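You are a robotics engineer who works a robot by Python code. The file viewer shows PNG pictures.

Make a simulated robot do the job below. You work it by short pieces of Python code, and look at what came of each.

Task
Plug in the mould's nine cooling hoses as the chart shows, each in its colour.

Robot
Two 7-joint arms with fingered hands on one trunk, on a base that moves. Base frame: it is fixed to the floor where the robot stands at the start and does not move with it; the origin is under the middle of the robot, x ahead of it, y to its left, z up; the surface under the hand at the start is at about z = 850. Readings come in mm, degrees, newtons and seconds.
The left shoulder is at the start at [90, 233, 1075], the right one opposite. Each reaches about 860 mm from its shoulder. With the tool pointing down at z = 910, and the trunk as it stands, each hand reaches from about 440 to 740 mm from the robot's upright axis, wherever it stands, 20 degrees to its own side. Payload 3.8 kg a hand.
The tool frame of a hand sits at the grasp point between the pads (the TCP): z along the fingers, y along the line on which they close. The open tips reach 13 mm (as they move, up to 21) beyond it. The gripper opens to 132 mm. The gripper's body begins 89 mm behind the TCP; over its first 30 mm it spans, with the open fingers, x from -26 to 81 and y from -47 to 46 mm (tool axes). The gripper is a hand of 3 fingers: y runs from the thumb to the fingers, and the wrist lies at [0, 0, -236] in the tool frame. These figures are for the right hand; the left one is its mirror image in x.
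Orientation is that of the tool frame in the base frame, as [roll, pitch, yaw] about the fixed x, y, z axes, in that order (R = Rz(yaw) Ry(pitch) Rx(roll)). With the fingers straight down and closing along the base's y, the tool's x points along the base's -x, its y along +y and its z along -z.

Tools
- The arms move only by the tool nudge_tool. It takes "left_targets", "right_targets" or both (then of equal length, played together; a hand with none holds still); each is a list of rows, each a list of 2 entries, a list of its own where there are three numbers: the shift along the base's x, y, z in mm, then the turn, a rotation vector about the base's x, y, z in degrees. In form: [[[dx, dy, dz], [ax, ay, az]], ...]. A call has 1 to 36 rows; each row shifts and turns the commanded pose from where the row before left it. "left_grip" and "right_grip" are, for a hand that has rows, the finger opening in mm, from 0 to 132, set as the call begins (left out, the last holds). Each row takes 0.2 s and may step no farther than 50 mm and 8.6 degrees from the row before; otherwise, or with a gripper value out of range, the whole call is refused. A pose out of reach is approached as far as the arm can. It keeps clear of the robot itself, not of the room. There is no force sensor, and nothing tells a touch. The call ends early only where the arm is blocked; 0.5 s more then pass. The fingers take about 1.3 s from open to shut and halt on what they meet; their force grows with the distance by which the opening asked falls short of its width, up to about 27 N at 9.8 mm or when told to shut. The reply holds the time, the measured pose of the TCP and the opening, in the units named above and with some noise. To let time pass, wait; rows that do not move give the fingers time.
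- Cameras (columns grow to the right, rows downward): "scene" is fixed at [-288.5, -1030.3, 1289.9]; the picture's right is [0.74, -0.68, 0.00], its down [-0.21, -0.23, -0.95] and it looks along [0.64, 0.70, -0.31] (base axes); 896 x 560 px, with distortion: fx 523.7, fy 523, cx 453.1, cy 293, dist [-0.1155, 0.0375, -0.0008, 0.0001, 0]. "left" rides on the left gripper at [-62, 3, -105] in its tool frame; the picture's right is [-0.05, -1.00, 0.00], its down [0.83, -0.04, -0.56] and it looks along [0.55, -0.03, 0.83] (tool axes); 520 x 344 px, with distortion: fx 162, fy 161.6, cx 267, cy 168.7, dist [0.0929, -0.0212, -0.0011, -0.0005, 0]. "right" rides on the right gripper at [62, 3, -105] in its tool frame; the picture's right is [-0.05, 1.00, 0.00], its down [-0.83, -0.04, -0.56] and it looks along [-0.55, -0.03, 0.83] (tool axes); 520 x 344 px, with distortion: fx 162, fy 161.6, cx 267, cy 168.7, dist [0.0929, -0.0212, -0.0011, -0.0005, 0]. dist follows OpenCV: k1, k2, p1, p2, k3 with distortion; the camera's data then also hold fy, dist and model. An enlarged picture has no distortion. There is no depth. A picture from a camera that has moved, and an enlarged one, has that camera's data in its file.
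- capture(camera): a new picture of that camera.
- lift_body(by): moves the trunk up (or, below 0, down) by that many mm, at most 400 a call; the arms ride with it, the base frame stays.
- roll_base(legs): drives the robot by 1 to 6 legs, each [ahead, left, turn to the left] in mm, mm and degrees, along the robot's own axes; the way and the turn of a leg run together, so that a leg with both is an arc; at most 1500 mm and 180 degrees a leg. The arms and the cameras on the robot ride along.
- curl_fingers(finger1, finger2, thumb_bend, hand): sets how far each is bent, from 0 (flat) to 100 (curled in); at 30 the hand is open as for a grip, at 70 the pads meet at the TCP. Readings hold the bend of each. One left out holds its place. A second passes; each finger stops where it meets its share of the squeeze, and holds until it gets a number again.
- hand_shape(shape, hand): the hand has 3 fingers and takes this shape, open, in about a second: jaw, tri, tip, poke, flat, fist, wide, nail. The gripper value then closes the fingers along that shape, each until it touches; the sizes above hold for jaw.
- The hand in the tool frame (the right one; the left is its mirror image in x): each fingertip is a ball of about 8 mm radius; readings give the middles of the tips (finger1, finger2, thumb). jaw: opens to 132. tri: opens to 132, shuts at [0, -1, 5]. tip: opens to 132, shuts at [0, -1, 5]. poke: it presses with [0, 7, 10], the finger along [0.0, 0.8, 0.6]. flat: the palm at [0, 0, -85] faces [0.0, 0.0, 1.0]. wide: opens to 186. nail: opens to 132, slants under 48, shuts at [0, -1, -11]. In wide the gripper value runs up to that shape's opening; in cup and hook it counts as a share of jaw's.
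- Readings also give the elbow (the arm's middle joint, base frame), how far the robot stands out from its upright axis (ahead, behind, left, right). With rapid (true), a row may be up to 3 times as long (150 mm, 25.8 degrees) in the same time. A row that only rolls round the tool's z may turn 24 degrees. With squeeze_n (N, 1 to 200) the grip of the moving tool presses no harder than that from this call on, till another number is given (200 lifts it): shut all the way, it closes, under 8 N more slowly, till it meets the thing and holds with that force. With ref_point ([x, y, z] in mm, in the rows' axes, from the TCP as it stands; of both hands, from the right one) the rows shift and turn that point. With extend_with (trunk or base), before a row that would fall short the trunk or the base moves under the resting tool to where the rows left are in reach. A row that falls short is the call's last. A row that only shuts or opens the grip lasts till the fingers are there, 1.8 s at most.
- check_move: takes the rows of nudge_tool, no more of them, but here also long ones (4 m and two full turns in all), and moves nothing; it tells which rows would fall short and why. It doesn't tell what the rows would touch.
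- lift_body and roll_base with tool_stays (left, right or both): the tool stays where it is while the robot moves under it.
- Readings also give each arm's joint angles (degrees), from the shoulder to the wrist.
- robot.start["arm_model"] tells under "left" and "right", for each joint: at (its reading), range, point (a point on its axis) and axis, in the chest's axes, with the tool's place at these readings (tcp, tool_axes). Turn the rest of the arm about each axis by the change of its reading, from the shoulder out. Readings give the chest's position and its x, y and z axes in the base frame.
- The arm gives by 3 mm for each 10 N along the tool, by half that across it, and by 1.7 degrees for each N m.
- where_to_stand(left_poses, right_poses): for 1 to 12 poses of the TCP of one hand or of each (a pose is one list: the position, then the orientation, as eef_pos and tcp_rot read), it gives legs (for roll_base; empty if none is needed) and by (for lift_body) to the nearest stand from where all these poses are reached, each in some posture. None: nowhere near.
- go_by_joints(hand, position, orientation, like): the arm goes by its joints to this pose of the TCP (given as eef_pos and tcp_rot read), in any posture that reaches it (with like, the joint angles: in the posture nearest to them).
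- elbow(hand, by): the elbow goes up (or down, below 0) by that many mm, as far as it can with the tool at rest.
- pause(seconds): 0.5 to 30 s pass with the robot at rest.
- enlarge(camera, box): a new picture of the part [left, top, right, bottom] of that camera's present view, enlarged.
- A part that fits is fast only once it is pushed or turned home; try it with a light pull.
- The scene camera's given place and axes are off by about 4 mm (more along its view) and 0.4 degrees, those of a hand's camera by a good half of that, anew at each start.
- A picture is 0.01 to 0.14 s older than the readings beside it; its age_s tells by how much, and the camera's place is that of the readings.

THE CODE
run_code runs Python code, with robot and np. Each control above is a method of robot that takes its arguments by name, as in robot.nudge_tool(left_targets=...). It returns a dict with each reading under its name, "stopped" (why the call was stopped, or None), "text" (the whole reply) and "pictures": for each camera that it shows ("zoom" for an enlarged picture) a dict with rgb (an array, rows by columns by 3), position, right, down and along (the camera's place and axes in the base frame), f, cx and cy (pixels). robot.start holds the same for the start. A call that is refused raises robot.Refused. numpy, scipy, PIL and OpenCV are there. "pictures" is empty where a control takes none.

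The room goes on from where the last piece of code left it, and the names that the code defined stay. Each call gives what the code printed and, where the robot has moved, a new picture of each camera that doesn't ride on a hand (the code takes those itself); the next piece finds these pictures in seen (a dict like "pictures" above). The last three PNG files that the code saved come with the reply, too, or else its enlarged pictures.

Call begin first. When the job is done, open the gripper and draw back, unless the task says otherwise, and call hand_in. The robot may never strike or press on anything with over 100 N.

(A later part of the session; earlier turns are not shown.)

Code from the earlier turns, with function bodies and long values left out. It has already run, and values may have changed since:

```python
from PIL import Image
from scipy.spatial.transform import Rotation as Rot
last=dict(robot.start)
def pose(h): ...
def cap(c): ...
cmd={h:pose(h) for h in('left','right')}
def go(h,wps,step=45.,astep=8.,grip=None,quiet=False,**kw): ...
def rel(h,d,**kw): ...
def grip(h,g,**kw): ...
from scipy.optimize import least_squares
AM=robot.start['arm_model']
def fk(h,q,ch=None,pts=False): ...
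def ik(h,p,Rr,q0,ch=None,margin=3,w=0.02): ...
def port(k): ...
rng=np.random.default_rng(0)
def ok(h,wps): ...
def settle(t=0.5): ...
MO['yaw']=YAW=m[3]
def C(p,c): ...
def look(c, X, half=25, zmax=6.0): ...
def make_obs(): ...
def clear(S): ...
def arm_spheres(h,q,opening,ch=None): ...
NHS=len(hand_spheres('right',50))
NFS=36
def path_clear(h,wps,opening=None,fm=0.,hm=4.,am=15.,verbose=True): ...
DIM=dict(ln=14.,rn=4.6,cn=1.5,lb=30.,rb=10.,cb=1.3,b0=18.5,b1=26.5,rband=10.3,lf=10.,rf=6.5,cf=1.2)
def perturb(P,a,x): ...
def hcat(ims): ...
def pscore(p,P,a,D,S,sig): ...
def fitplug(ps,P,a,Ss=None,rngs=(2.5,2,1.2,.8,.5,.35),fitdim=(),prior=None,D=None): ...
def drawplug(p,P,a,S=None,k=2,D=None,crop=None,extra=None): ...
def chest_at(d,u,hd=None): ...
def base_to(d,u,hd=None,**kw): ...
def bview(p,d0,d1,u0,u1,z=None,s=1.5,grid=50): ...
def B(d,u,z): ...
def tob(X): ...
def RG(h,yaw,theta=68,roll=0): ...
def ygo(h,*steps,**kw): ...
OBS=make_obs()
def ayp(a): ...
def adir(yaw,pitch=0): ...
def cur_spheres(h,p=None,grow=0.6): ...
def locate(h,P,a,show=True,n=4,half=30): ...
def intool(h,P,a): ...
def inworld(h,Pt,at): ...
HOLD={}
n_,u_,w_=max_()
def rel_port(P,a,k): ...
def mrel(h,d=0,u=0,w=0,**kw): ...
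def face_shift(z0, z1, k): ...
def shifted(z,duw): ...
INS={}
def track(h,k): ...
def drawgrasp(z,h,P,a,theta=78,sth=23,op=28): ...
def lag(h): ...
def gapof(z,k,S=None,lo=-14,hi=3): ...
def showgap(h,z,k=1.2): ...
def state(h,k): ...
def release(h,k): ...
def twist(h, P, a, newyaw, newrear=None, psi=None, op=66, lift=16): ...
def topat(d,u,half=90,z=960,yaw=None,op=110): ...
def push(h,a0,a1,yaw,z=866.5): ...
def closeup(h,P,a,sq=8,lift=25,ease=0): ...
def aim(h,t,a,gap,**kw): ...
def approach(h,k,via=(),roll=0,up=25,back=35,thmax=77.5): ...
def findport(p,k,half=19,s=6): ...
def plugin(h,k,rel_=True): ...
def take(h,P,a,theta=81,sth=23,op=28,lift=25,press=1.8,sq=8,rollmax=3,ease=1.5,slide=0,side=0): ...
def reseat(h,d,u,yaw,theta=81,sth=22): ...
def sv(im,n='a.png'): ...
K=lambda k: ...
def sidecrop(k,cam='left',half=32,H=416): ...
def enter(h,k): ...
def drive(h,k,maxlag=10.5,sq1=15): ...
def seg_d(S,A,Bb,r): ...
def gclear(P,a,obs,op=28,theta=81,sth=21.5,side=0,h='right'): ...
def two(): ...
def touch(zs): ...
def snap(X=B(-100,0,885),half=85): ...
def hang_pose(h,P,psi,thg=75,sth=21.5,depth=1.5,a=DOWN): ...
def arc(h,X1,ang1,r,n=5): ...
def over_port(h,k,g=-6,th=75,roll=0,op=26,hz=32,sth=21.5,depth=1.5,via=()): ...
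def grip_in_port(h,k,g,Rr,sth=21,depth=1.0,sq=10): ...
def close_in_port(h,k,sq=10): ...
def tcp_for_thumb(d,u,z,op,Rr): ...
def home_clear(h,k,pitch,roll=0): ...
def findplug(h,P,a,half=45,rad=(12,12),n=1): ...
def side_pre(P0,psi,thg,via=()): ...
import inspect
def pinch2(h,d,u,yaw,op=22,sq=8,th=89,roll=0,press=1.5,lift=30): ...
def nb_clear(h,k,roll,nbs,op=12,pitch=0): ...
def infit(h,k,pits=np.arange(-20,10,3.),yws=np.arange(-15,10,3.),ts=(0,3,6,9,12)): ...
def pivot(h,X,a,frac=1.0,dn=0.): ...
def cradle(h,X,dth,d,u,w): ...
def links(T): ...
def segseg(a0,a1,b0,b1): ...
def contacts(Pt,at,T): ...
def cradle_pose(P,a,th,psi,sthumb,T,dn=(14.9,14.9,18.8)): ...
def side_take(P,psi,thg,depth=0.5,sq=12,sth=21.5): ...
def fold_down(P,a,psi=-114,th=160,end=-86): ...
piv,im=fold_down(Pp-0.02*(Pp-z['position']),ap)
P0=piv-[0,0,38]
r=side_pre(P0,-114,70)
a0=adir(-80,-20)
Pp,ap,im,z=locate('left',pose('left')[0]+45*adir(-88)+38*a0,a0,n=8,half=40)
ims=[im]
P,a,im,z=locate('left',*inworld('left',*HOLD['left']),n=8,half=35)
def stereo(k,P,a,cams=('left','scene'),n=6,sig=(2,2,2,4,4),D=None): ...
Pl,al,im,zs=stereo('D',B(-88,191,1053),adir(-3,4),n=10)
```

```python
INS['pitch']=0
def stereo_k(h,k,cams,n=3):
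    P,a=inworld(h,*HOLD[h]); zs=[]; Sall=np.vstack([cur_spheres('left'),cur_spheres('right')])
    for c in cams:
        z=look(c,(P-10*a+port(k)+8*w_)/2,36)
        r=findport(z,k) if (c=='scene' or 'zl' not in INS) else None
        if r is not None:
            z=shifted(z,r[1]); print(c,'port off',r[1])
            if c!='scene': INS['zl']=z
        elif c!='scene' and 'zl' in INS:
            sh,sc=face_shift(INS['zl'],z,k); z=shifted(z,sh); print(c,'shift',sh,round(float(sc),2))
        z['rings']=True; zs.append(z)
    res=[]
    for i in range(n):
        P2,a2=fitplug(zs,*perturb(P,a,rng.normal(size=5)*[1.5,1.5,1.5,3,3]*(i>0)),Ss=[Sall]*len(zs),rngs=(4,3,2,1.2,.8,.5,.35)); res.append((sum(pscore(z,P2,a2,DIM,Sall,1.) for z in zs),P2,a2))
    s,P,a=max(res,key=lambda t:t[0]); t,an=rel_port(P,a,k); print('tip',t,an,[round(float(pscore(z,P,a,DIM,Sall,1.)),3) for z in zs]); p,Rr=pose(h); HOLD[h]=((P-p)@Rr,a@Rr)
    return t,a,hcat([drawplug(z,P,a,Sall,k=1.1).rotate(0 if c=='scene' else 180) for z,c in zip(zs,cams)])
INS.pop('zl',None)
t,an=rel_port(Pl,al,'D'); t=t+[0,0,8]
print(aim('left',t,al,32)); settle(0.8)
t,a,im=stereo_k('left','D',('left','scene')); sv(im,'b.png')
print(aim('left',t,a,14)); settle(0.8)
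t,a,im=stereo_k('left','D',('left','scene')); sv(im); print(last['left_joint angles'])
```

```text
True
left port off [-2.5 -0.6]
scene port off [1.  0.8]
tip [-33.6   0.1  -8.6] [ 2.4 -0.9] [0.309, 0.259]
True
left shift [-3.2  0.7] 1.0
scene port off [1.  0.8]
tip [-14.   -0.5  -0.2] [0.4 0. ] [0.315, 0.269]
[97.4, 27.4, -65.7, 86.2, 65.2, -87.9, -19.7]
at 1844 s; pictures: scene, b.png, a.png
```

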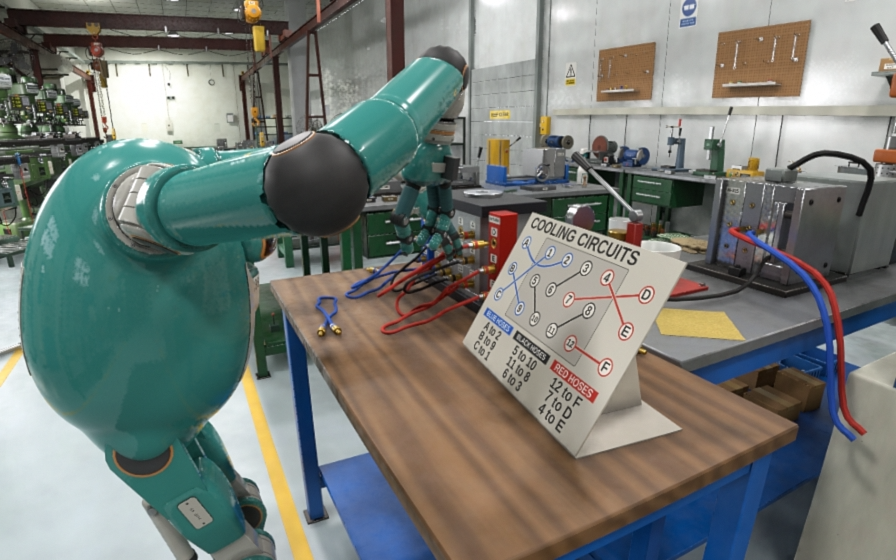

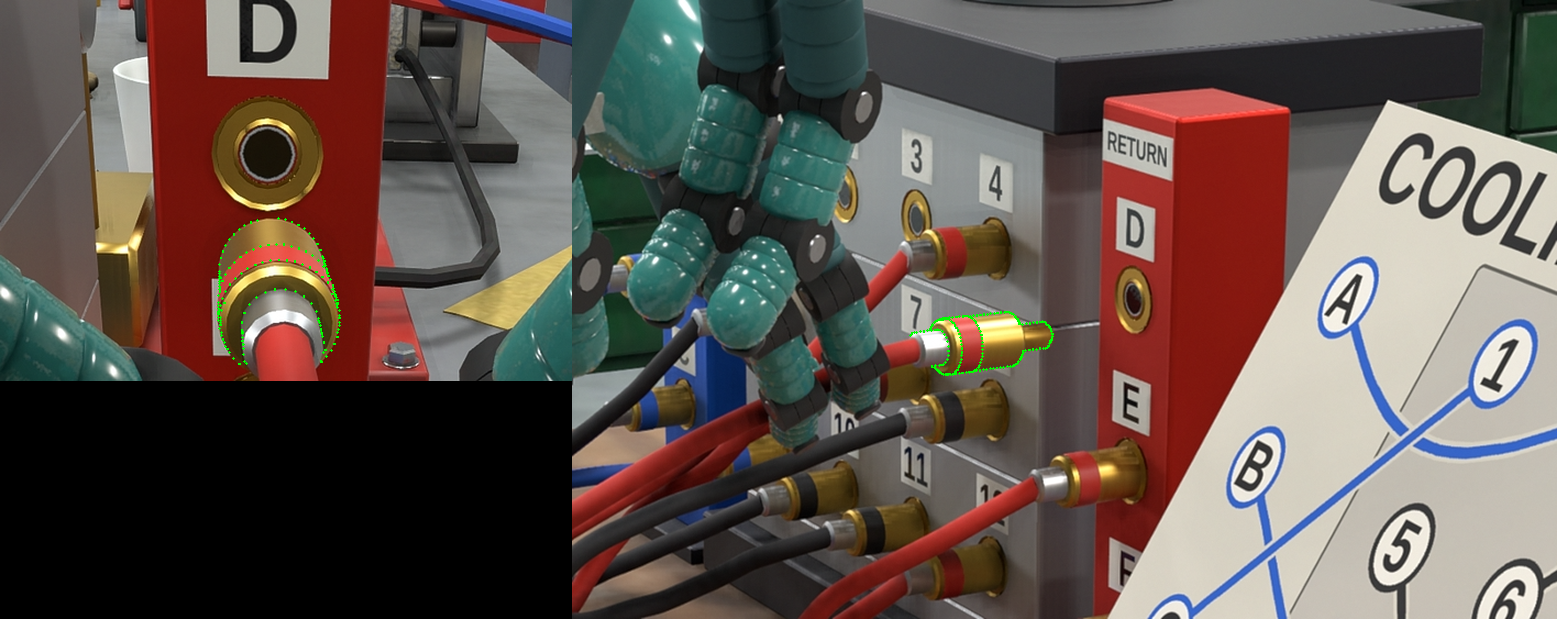

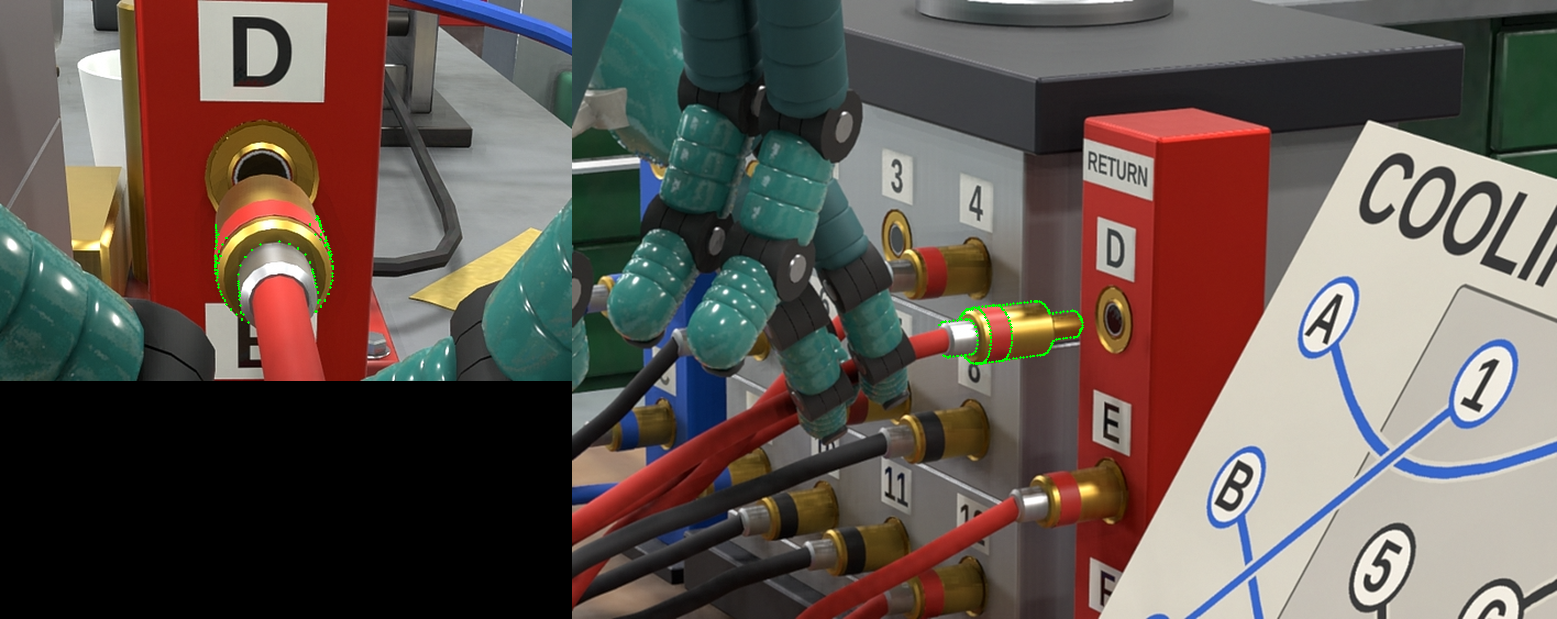

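```python
mrel('left',11,-t[1],-t[2],step=4); settle(0.7); t,a,im=stereo_k('left','D',('left','scene'))
if np.abs(t[1:]).max()>0.9:
    mrel('left',0,-t[1]*0.8,-t[2]*0.8,step=4); settle(0.7); t,a,im=stereo_k('left','D',('left','scene'))
if np.abs(t[1:]).max()<1.3:
    for st in (6-t[0],4):
        t0=t[0]; mrel('left',st,0,0,step=2.5); settle(0.7); t,a,im=stereo_k('left','D',('left','scene'))
        if t[0]<t0+st-3: break
sv(im)
```

```text
left shift [-2.7  0.7] 0.98
scene port off [1.2 0.9]
tip [-2.9 -0.6 -0.2] [ 1.5 -0.5] [0.356, 0.266]
left shift [-2.5 -0.2] 0.96
scene port off [1.4 1. ]
tip [ 3.9 -0.2 -0.2] [ 1.  -1.2] [0.298, 0.261]
left shift [-1.8  0.7] 0.95
scene port off [1.4 1.1]
tip [ 7.4 -0.1 -0. ] [ 0.5 -1. ] [0.266, 0.245]
at 1849 s; pictures: scene, a.png
```

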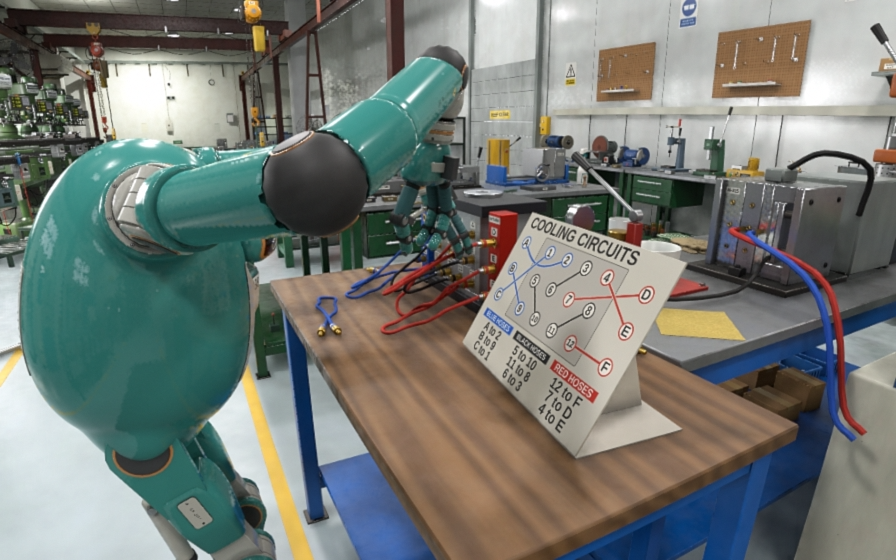

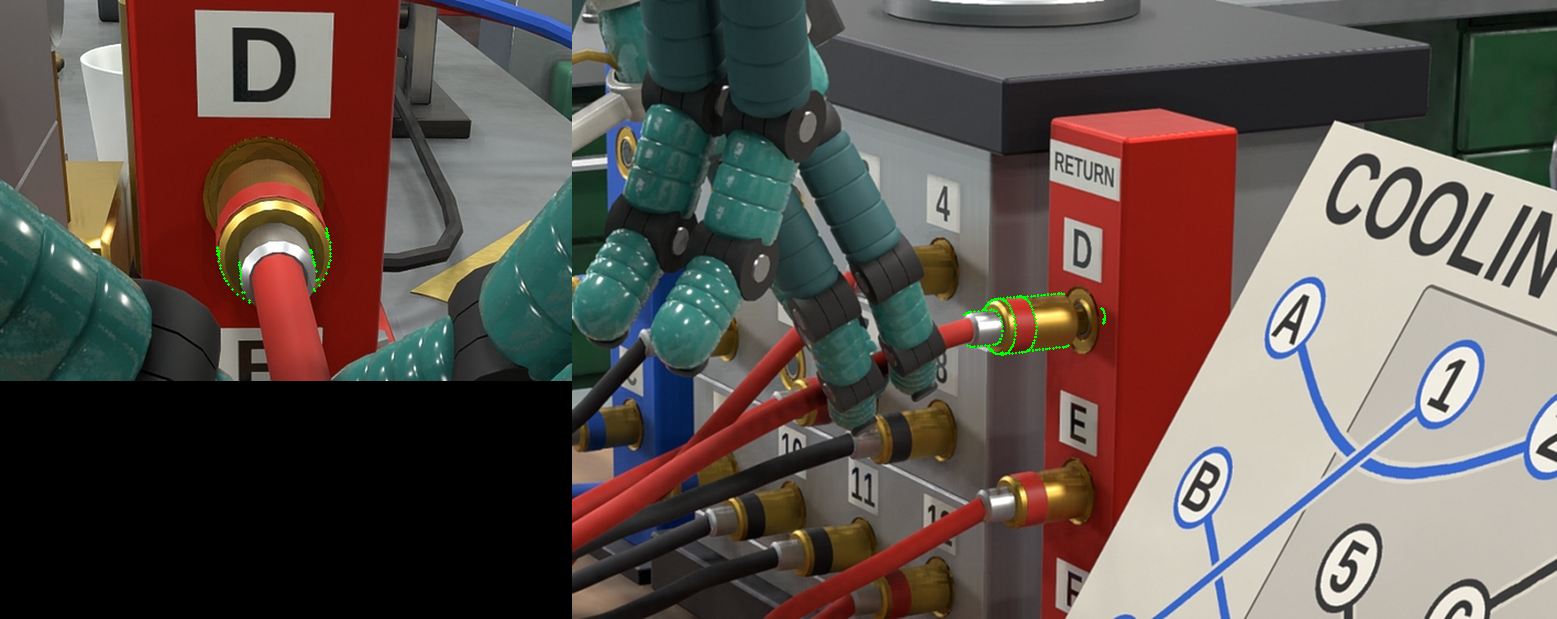

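```python
for st in (2.5,2.5):
    mrel('left',st,0,0,step=2.5); settle(0.6); t,a,im=stereo_k('left','D',('left','scene'))
sv(im); print(last['left_fingertips'])
```

```text
left shift [-2.7 -0.5] 0.95
weak port 18.110668 21.084185
tip [ 8.7 -0.7  0.5] [ 1.4 -1.6] [0.168, 0.239]
left shift [-2.5  1.7] 0.93
weak port 17.95837 16.405003
tip [ 9.4 -0.8  0.4] [ 0.8 -2.9] [0.112, 0.235]
[[-11.8, 7.9, 5.5], [11.8, 9.2, 5.4], [0.2, -8.8, 4.4]]
at 1851 s; pictures: scene, a.png
```

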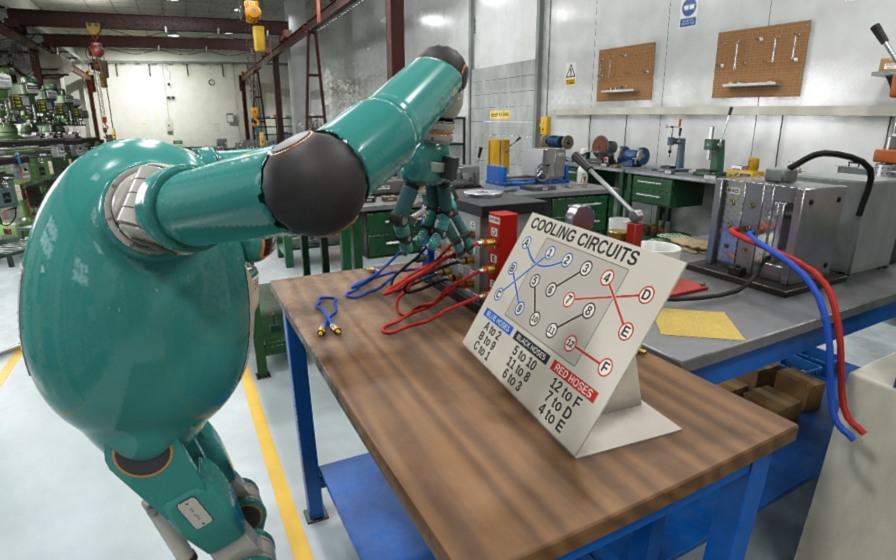

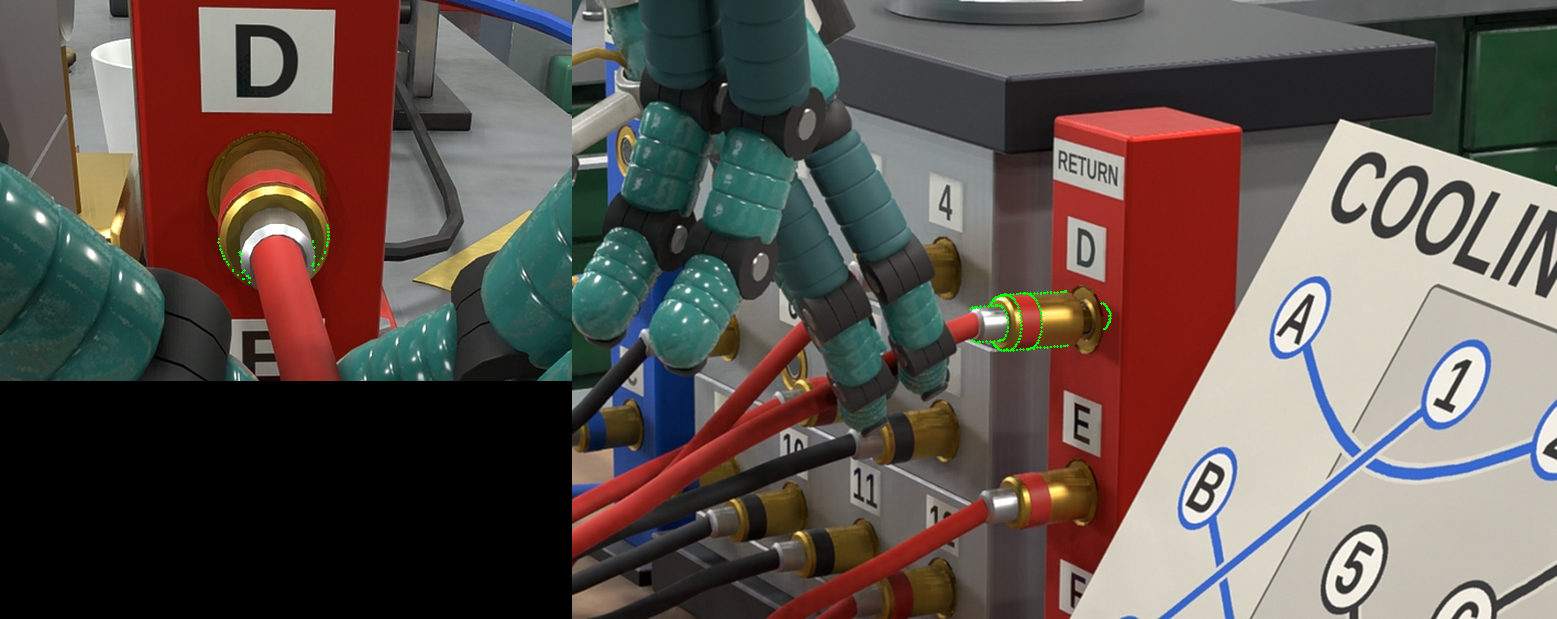

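```python
mrel('left',0,0,-8,step=3); settle()
for g in (8,16,36): grip('left',g,squeeze_n=200)
settle(); ims=[sidecrop('D','scene',half=40)]
print(ygo('left',(cmd['left'][0]-15*n_+55*w_,None),(B(-220,50,1110),(-30,70)),(B(-200,-150,1110),(-70,70,0)),step=25,quiet=True))
ims+=[sidecrop('D','scene',half=40),sidecrop('D')]; sv(hcat(ims),'b.png')
r=over_port('right','D',g=-5.5,th=72,roll=0,op=26,depth=0.5,via=[(B(-200,220,1120),(-10,75))])
if r: g,Rr,im=r; sv(im)
```

```text
left open 9.1 [[-11.9, 11.7, 5.3], [12.1, 12.7, 4.9], [0.5, -14.7, 4.3]]
left open 16.2 [[-11.3, 15.3, 5.1], [12.0, 16.5, 5.2], [-0.3, -17.7, 3.9]]
left open 35.8 [[-11.7, 25.7, 5.4], [12.4, 25.9, 5.5], [0.8, -27.0, 3.5]]
True
gap -6.7 score 0.272 [0.  3.6] [-0.4  1.2]
at 1866 s; pictures: scene, b.png, a.png
```

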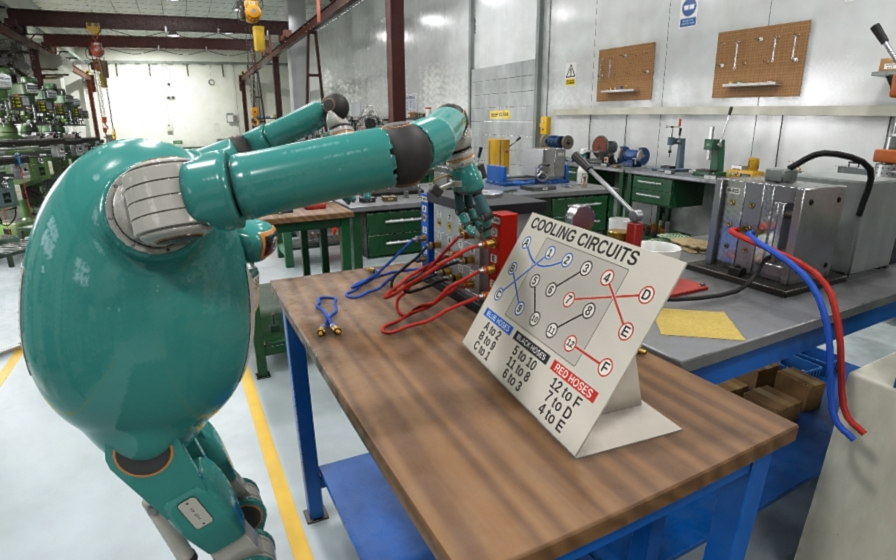

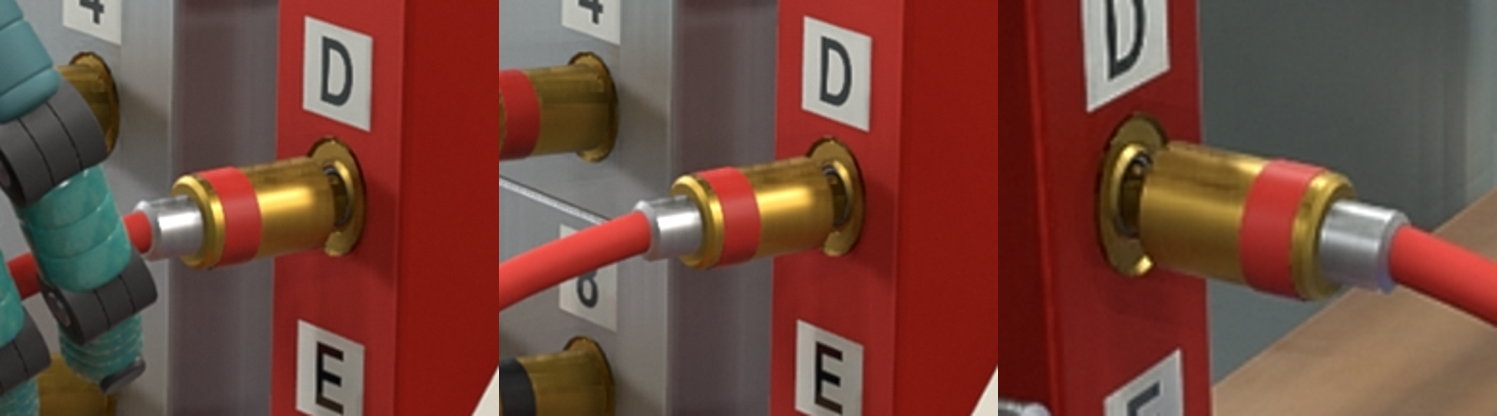

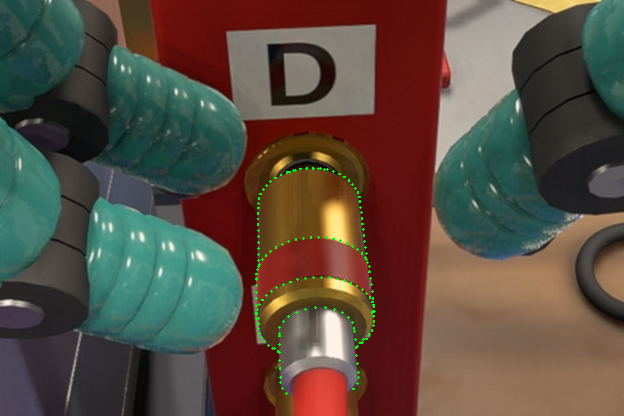

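```python
def seat_grip(h,k,sth=21.5,zt=3.6):
    for i in range(6):
        z=look(h,port(k)-12*n_+4*w_,36); g,s,z=gapof(z,k,cur_spheres(h)); P,a=INS['Pa']; p,Rr=pose(h)
        o=(P-a*sth-Rr@[0,0,zt]-p); ot=o@Rr; print(' gap',round(g,1),round(s,3),'off',ot.round(1))
        if s<0.12: return False
        if abs(ot[0])<1.5 and abs(ot[1])<1.5 and abs(ot[2])<1.0: return True
        if np.linalg.norm(o)>18: o=o-Rr[:,2]*8
        elif i>1: o*=0.7
        rel(h,o,step=6,quiet=True); settle()
    return False
if seat_grip('right','D',zt=5.0):
    ims=[close_in_port('right','D',sq=12)]
    g,im=drive('right','D'); ims.append(im)
    if g>-2: ims.append(release('right','D'))
    sv(hcat(ims))
```

```text
gap -6.6 0.276 off [-0.   3.  29.9]
 gap -6.0 0.278 off [ 0.4 -0.7  7.6]
 gap -5.8 0.277 off [0.6 1.3 3.3]
 gap -6.1 0.276 off [-0.4  0.2 -0.6]
right open 10.9 [[11.6, 11.7, 6.3], [-11.6, 15.8, 4.4], [0.1, -14.1, 4.3]]
gap -5.0 0.245 [-1.2  3.7] 11.3
in hand P [-22.1   0.5  10.7] theta 75.7 side -1.3 s [34.7 12.  22.6] rad [11.1 15.4 14.8] lat [-14.4  13.    4.3]
right open 11.7 [[12.0, 12.0, 4.8], [-11.6, 15.8, 4.4], [-0.1, -13.8, 3.9]]
track tip [ 9.4 -0.4  0.3] ang [-1.   3.5] match 1.0
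  gap -5.0 tilt [-1.2  3.2] 0.24 lag [2.5 0.3 0.1] open 11.2
track tip [10.6 -0.6  0.1] ang [-1.   3.3] match 0.99
  gap -4.0 tilt [-1.5  2.2] 0.245 lag [ 4.8  0.4 -0.1] open 11.2
right open 11.7 [[11.8, 12.3, 4.7], [-11.8, 15.5, 5.5], [-0.1, -13.7, 2.8]]
track tip [11.  -0.8  0.2] ang [-1.   3.3] match 0.99
  gap -3.4 tilt [-2.   0.5] 0.23 lag [ 6.1  2.3 -0.7] open 12.0
track tip [11.1 -0.8  0.3] ang [-0.8  3.2] match 0.99
  gap -3.7 tilt [-2.6  1. ] 0.224 lag [6.7 2.2 0.9] open 12.1
track tip [14.2 -0.4  0.9] ang [-1.   3.3] match 0.92
  gap -0.1 tilt [-2.3  0.3] 0.217 lag [5.5 1.2 0.3] open 12.1
track tip [14.3 -0.2  1. ] ang [-0.8  3.1] match 0.92
  gap -0.3 tilt [-1.5  0. ] 0.216 lag [7.3 1.6 0.2] open 12.1
track tip [13.2  1.   1.6] ang [-1.3  3.8] match 0.93
  gap -0.3 tilt [-1.2  0.7] 0.209 lag [-2.3  1.1  0.8] open 10.3
pull: moved [-1.5  0.7 -0.3]
right open 27.3 [[11.9, 21.0, 4.8], [-11.8, 23.0, 3.9], [-0.6, -22.0, 3.7]]
SEATED gap -0.6 [-1.   1.5] 0.249 match 0.91
at 1882 s; pictures: scene, a.png
```

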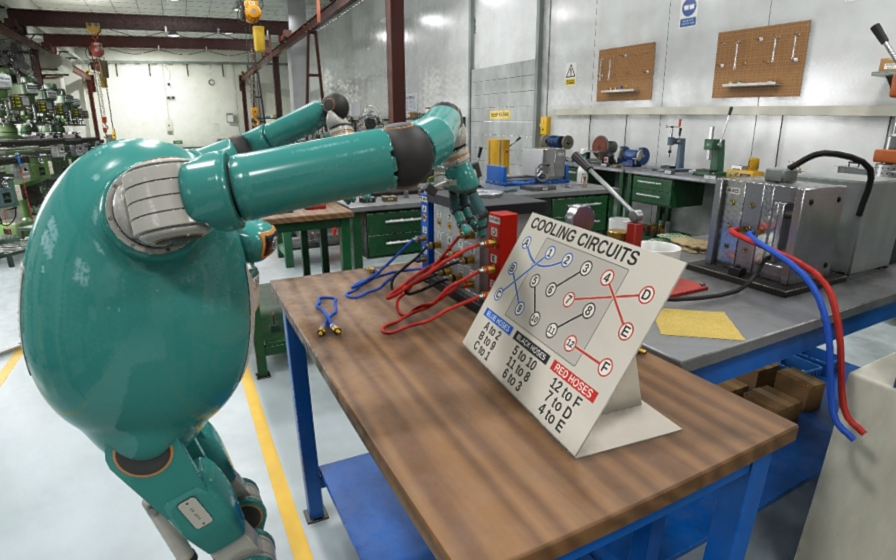

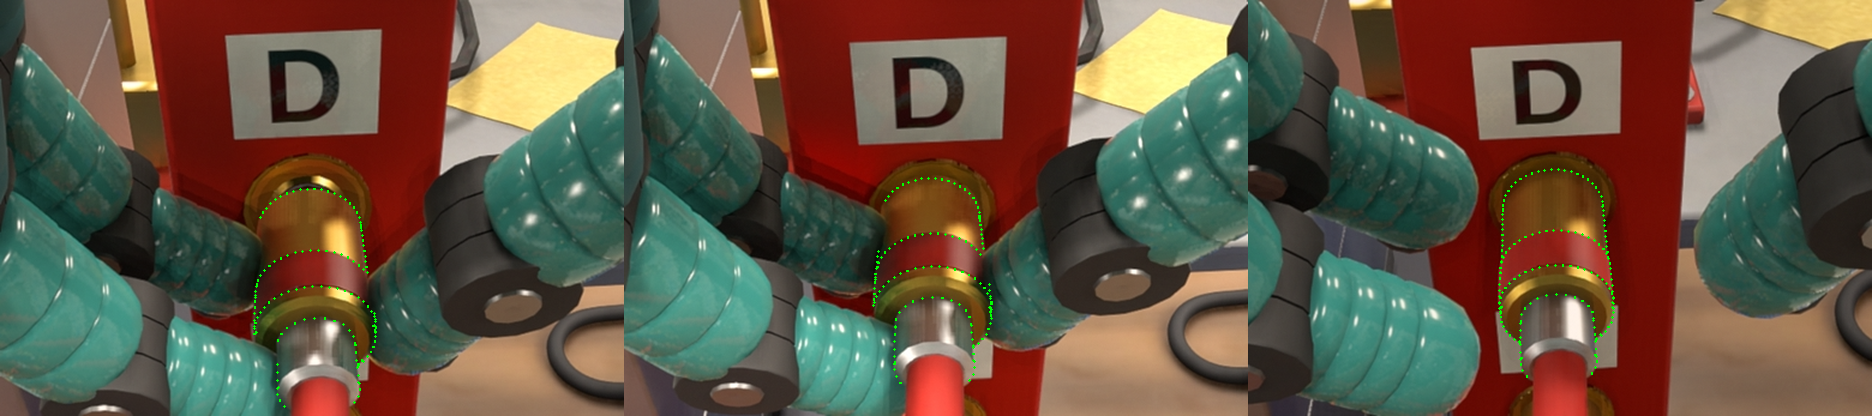

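```python
print(ygo('right',(cmd['right'][0]-20*n_+50*w_,None),(B(-110,235,1200),(-10,70)),quiet=True)); grip('right',125)
sidecrop('D').save('c.png')
p=look('right',B(120,350,859),150); bview(p,-20,260,180,600,z=857,s=2.2,grid=20).save('a.png'); Image.fromarray(p['rgb']).rotate(180).resize((1040,688)).save('b.png')
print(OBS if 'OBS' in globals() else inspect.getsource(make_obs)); print(last['chest position'] if 'chest position' in last else [k for k in last.keys()])
```

```text
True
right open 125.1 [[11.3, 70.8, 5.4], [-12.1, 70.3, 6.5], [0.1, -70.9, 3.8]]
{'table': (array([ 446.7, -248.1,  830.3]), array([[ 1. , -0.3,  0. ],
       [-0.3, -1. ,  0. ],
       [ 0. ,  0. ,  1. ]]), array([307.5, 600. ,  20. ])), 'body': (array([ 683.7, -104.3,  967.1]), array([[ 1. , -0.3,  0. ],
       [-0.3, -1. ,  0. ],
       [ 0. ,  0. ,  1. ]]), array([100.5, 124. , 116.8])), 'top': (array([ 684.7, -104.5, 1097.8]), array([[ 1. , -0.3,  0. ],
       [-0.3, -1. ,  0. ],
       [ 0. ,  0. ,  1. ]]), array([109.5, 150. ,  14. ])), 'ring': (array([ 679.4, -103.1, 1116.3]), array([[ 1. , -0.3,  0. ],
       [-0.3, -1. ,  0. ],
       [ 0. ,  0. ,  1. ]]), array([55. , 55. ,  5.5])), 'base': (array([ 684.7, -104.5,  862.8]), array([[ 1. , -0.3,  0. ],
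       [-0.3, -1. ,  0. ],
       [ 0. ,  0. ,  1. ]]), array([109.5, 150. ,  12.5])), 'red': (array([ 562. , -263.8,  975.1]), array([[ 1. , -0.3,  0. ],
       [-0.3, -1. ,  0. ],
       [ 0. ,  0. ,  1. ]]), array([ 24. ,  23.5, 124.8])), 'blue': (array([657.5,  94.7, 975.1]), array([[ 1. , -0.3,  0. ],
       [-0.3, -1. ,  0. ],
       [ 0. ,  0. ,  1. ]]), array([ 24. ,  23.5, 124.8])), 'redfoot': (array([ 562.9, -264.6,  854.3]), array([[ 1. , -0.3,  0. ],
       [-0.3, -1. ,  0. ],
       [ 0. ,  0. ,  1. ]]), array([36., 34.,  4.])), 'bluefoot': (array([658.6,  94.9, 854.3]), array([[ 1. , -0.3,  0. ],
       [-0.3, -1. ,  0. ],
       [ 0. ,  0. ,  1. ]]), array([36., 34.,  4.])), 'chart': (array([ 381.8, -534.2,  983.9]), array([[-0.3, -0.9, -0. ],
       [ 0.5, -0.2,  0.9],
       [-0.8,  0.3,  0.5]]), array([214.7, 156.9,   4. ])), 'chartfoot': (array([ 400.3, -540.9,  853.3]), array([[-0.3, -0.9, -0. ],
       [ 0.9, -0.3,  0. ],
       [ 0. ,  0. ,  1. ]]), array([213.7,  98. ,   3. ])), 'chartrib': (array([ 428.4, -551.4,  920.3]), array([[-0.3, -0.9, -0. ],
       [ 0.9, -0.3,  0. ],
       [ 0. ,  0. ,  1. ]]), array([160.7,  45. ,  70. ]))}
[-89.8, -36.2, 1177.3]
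at 1885 s; pictures: scene, c.png, a.png, b.png
```

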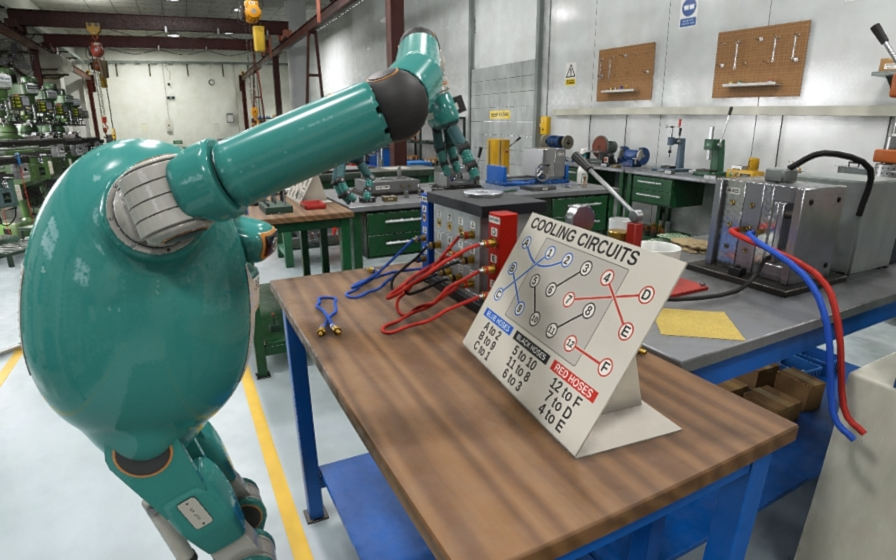

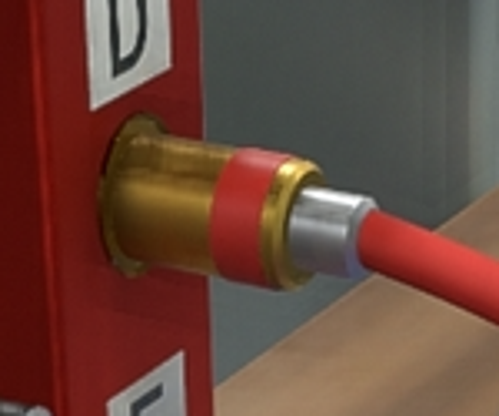

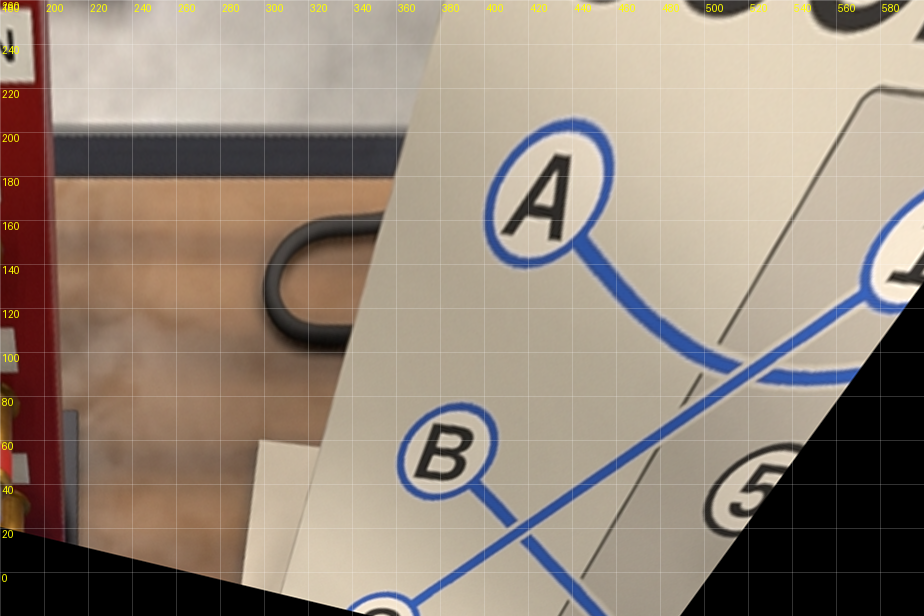

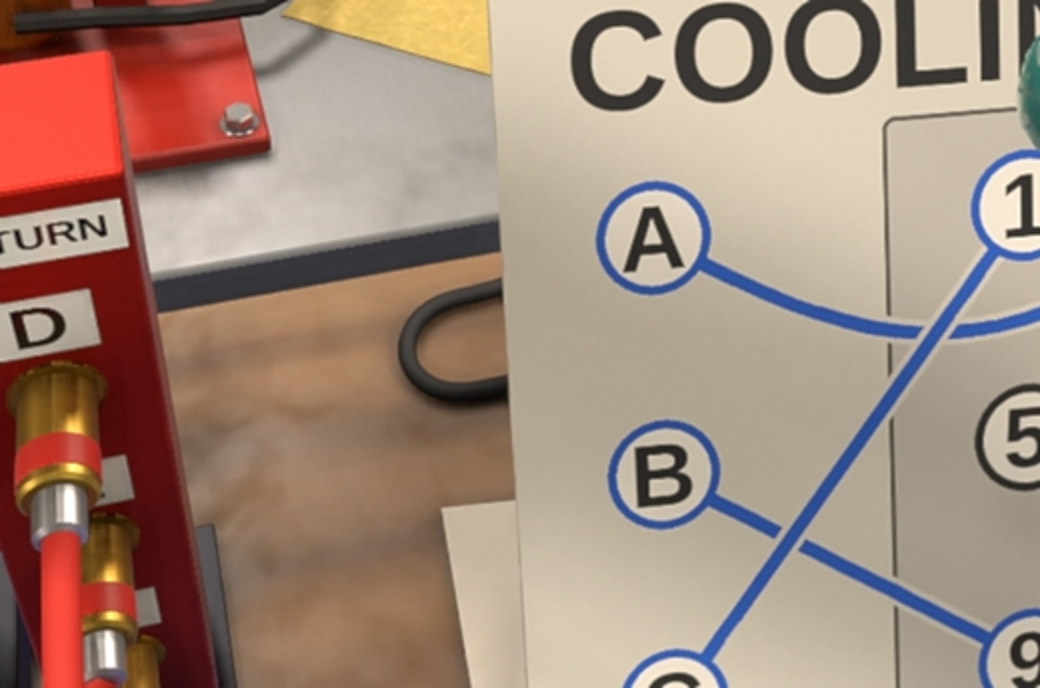

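```python
print('scene cam',tob(np.array([-288.5,-1030.3,1289.9])))
print(ygo('right',(B(-280,300,1200),(-50,70)),quiet=True),ygo('left',(B(-300,-100,1150),(-40,80)),quiet=True))
base_to(-660,480)
print(ygo('right',(B(-330,850,1250),(-75,65)),quiet=True))
p=C(cap('right'),'right'); Image.fromarray(p['rgb']).rotate(180).resize((1300,860),Image.BICUBIC).save('a.png')
bview(p,-900,900,600,2000,z=0,s=0.55,grid=100).save('b.png')
```

```text
scene cam [-601.5 1145.1 1289.9]
True True
base [-662.7  486.6] -14.8 [450.0, 280.0, 575.0, 456.0]
True
at 1893 s; pictures: scene, a.png, b.png
```

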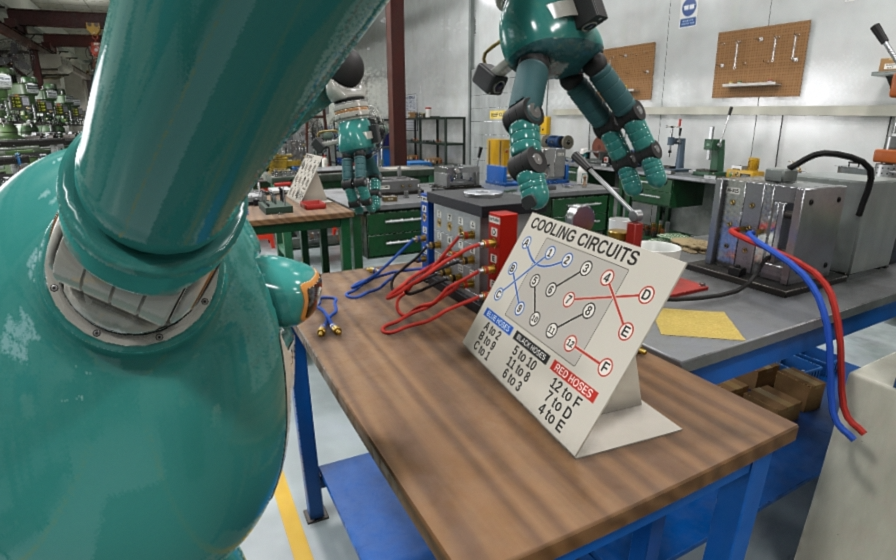

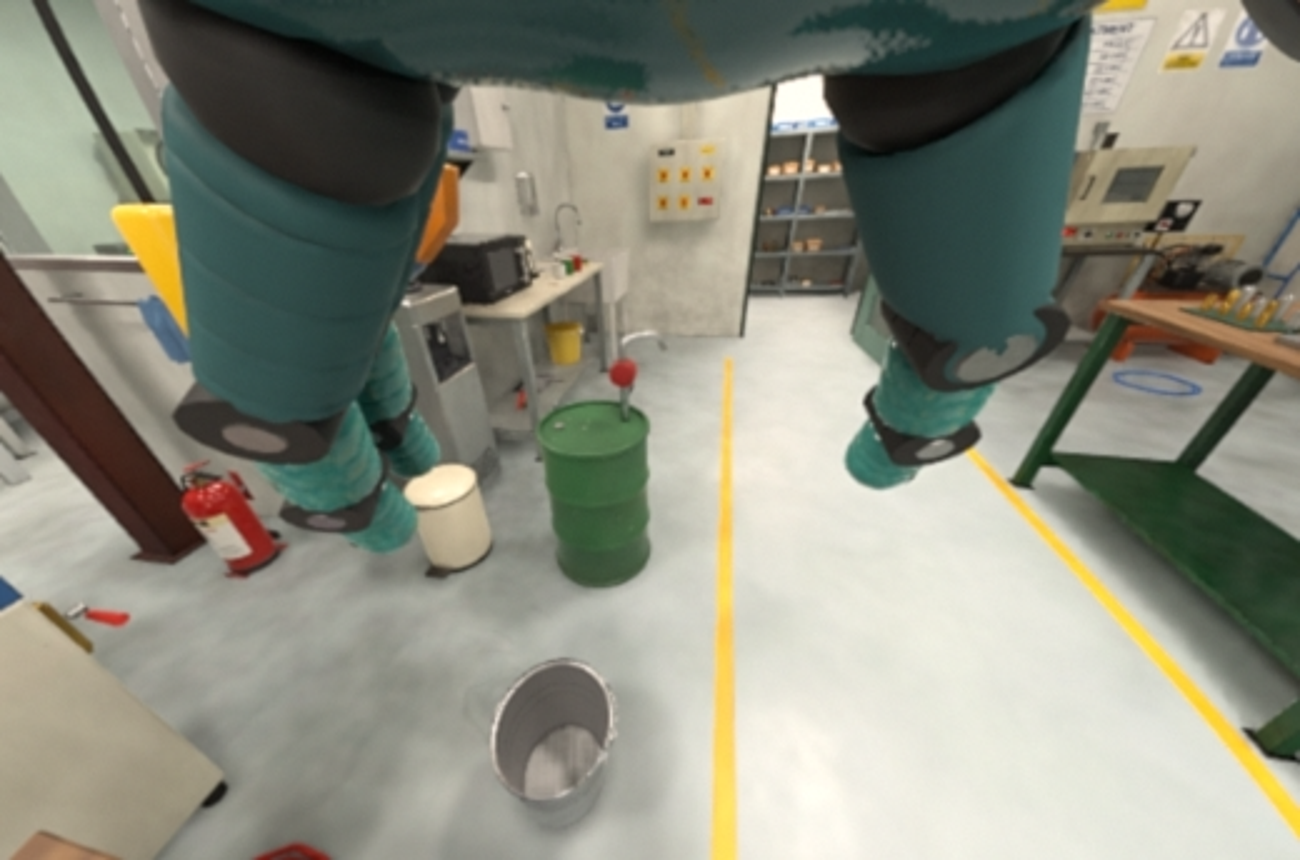

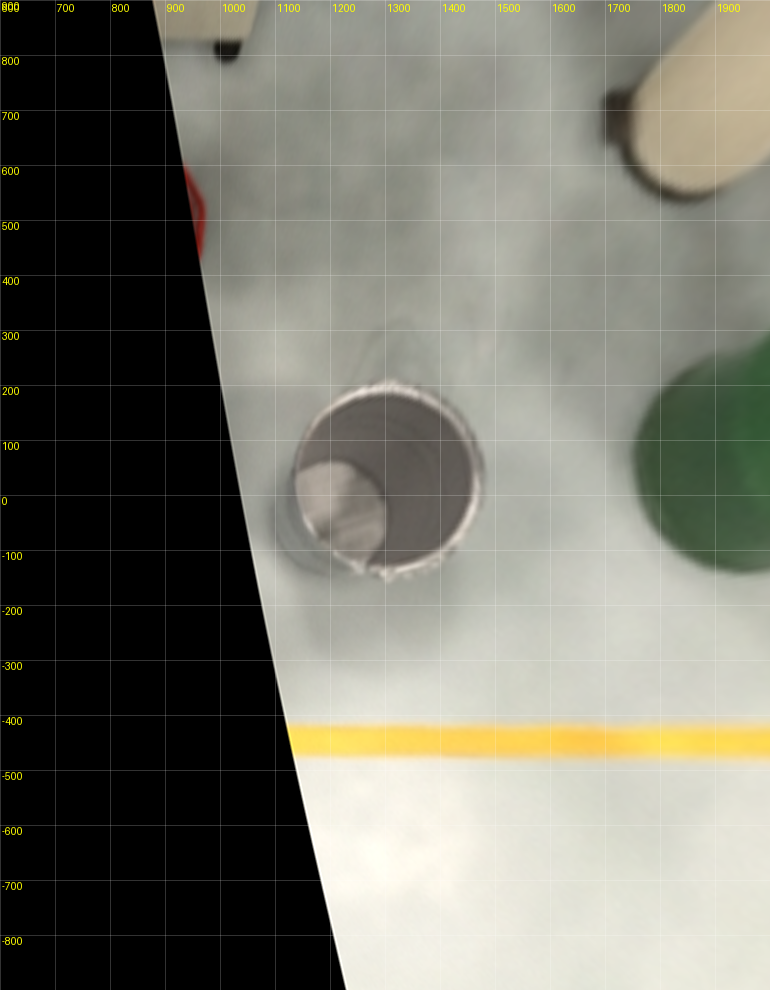

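```python
import time
def clr_all(h,q,op,ch):
    S=arm_spheres(h,q,op,ch); c1=clear(S[NFS:]); c0=clear(S[:NFS]); c0.pop('table')
    k=min(c1,key=lambda k:c1[k][0]); k0=min(c0,key=lambda k:c0[k][0]); return (c1[k][0],k) if c1[k][0]<c0[k0][0] else (c0[k0][0],k0)
def ik_clear(h,p,Rr,q0,ch,op=22,want=45):
    rg=np.array(AM[h]['range']); lo=rg[:,0]+3; hi=rg[:,1]-3; q0=np.clip(np.array(q0,float),lo+1e-3,hi-1e-3)
    q,e=ik(h,p,Rr,q0,ch,w=0.005)
    if e>2: return -999,q,'ik'
    def f(q):
        X,M=fk(h,q,ch); S=arm_spheres(h,q,op,ch)[NHS:]; c=clear(S); m=min(v[0] for v in c.values())
        return np.r_[X-p,4*Rot.from_matrix(M@Rr.T).as_rotvec(degrees=True),0.05*max(0,want-m)]
    s=least_squares(f,np.clip(q,lo+1e-3,hi-1e-3),bounds=(lo,hi),max_nfev=25); c,k=clr_all(h,s.x,op,ch)
    return c,s.x,k
t0=time.time(); out=[]
for nm,h,bd,bu,hd in (('S90r','right',-650,450,90),('S70r','right',-650,450,70),('S70r2','right',-650,600,70),('S-80l','left',-650,450,-80),('C90r','right',-470,1090,95),('C110r','right',-470,1090,115),('C-30l','left',-470,1090,-35)):
    ch=chest_at(bd,bu,YAW+hd)
    for X in ((112,440),(158,440)):
        best=(-9999,)
        for yaw in (-90,90):
            for th,roll in ((90,0),(75,0),(105,0)):
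                Rr=RG(h,yaw,th,roll); p=B(*X,864)
                for q0 in ([90,45,-80,60,75,-80,0],[90,100,-80,60,75,-80,90],[90,100,-80,60,75,-80,-90]):
                    c,q,k=ik_clear(h,p,Rr,q0,ch)
                    if c>best[0]: best=(round(c,1),k,yaw,th,q.round(0).tolist())
        print(nm,X,best,round(time.time()-t0))
```

```text
S90r (112, 440) (np.float64(15.2), 'chart', -90, 90, [64.0, 123.0, -135.0, 74.0, 161.0, -44.0, 9.0]) 12
S90r (158, 440) (np.float64(15.2), 'chart', -90, 75, [8.0, 109.0, -83.0, 56.0, 155.0, -56.0, 19.0]) 18
S70r (112, 440) (np.float64(11.4), 'chart', 90, 90, [102.0, 105.0, -144.0, 71.0, 132.0, -52.0, -147.0]) 31
S70r (158, 440) (np.float64(18.4), 'chart', -90, 90, [86.0, 95.0, -138.0, 52.0, 150.0, -57.0, 19.0]) 42
S70r2 (112, 440) (np.float64(6.8), 'chart', -90, 105, [84.0, 95.0, -119.0, 65.0, 144.0, -47.0, 32.0]) 54
S70r2 (158, 440) (np.float64(4.7), 'chart', -90, 105, [79.0, 85.0, -123.0, 43.0, 160.0, -56.0, 19.0]) 64
S-80l (112, 440) (np.float64(13.8), 'chart', 90, 90, [30.0, 117.0, -91.0, 76.0, 153.0, -45.0, 18.0]) 74
S-80l (158, 440) (np.float64(23.0), 'chart', 90, 90, [79.0, 108.0, -142.0, 57.0, 159.0, -53.0, 10.0]) 82
C90r (112, 440) (-999, 'ik', -90, 90, [76.0, 55.0, -74.0, 11.0, 99.0, -72.0, 65.0]) 87
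C90r (158, 440) (-999, 'ik', -90, 90, [74.0, 58.0, -71.0, 11.0, 98.0, -70.0, 62.0]) 92
C110r (112, 440) (np.float64(16.3), 'chart', -90, 105, [63.0, 93.0, -108.0, 41.0, -28.0, 51.0, -122.0]) 101
C110r (158, 440) (-999, 'ik', -90, 90, [52.0, 79.0, -73.0, 11.0, 121.0, -73.0, 56.0]) 106
C-30l (112, 440) (np.float64(7.8), 'chart', 90, 75, [69.0, 100.0, -144.0, 47.0, 160.0, -48.0, -33.0]) 112
C-30l (158, 440) (np.float64(-25.6), 'chart', -90, 105, [42.0, 88.0, -115.0, 17.0, 161.0, -64.0, 145.0]) 117
at 1893 s; pictures: none, as the robot has not moved
```

```python
print(ygo('right',(B(-450,950,1150),(-80,135)),quiet=True))
p=C(cap('right'),'right'); Image.fromarray(p['rgb']).rotate(180).resize((1300,860),Image.BICUBIC).save('a.png')
sv(hcat([bview(p,-1100,-200,100,1000,z=z,s=0.9,grid=100) for z in (0,220)]),'b.png'); print(tob(p['position']))
```

```text
True
[-440.   981.5 1263. ]
at 1896 s; pictures: scene, a.png, b.png
```

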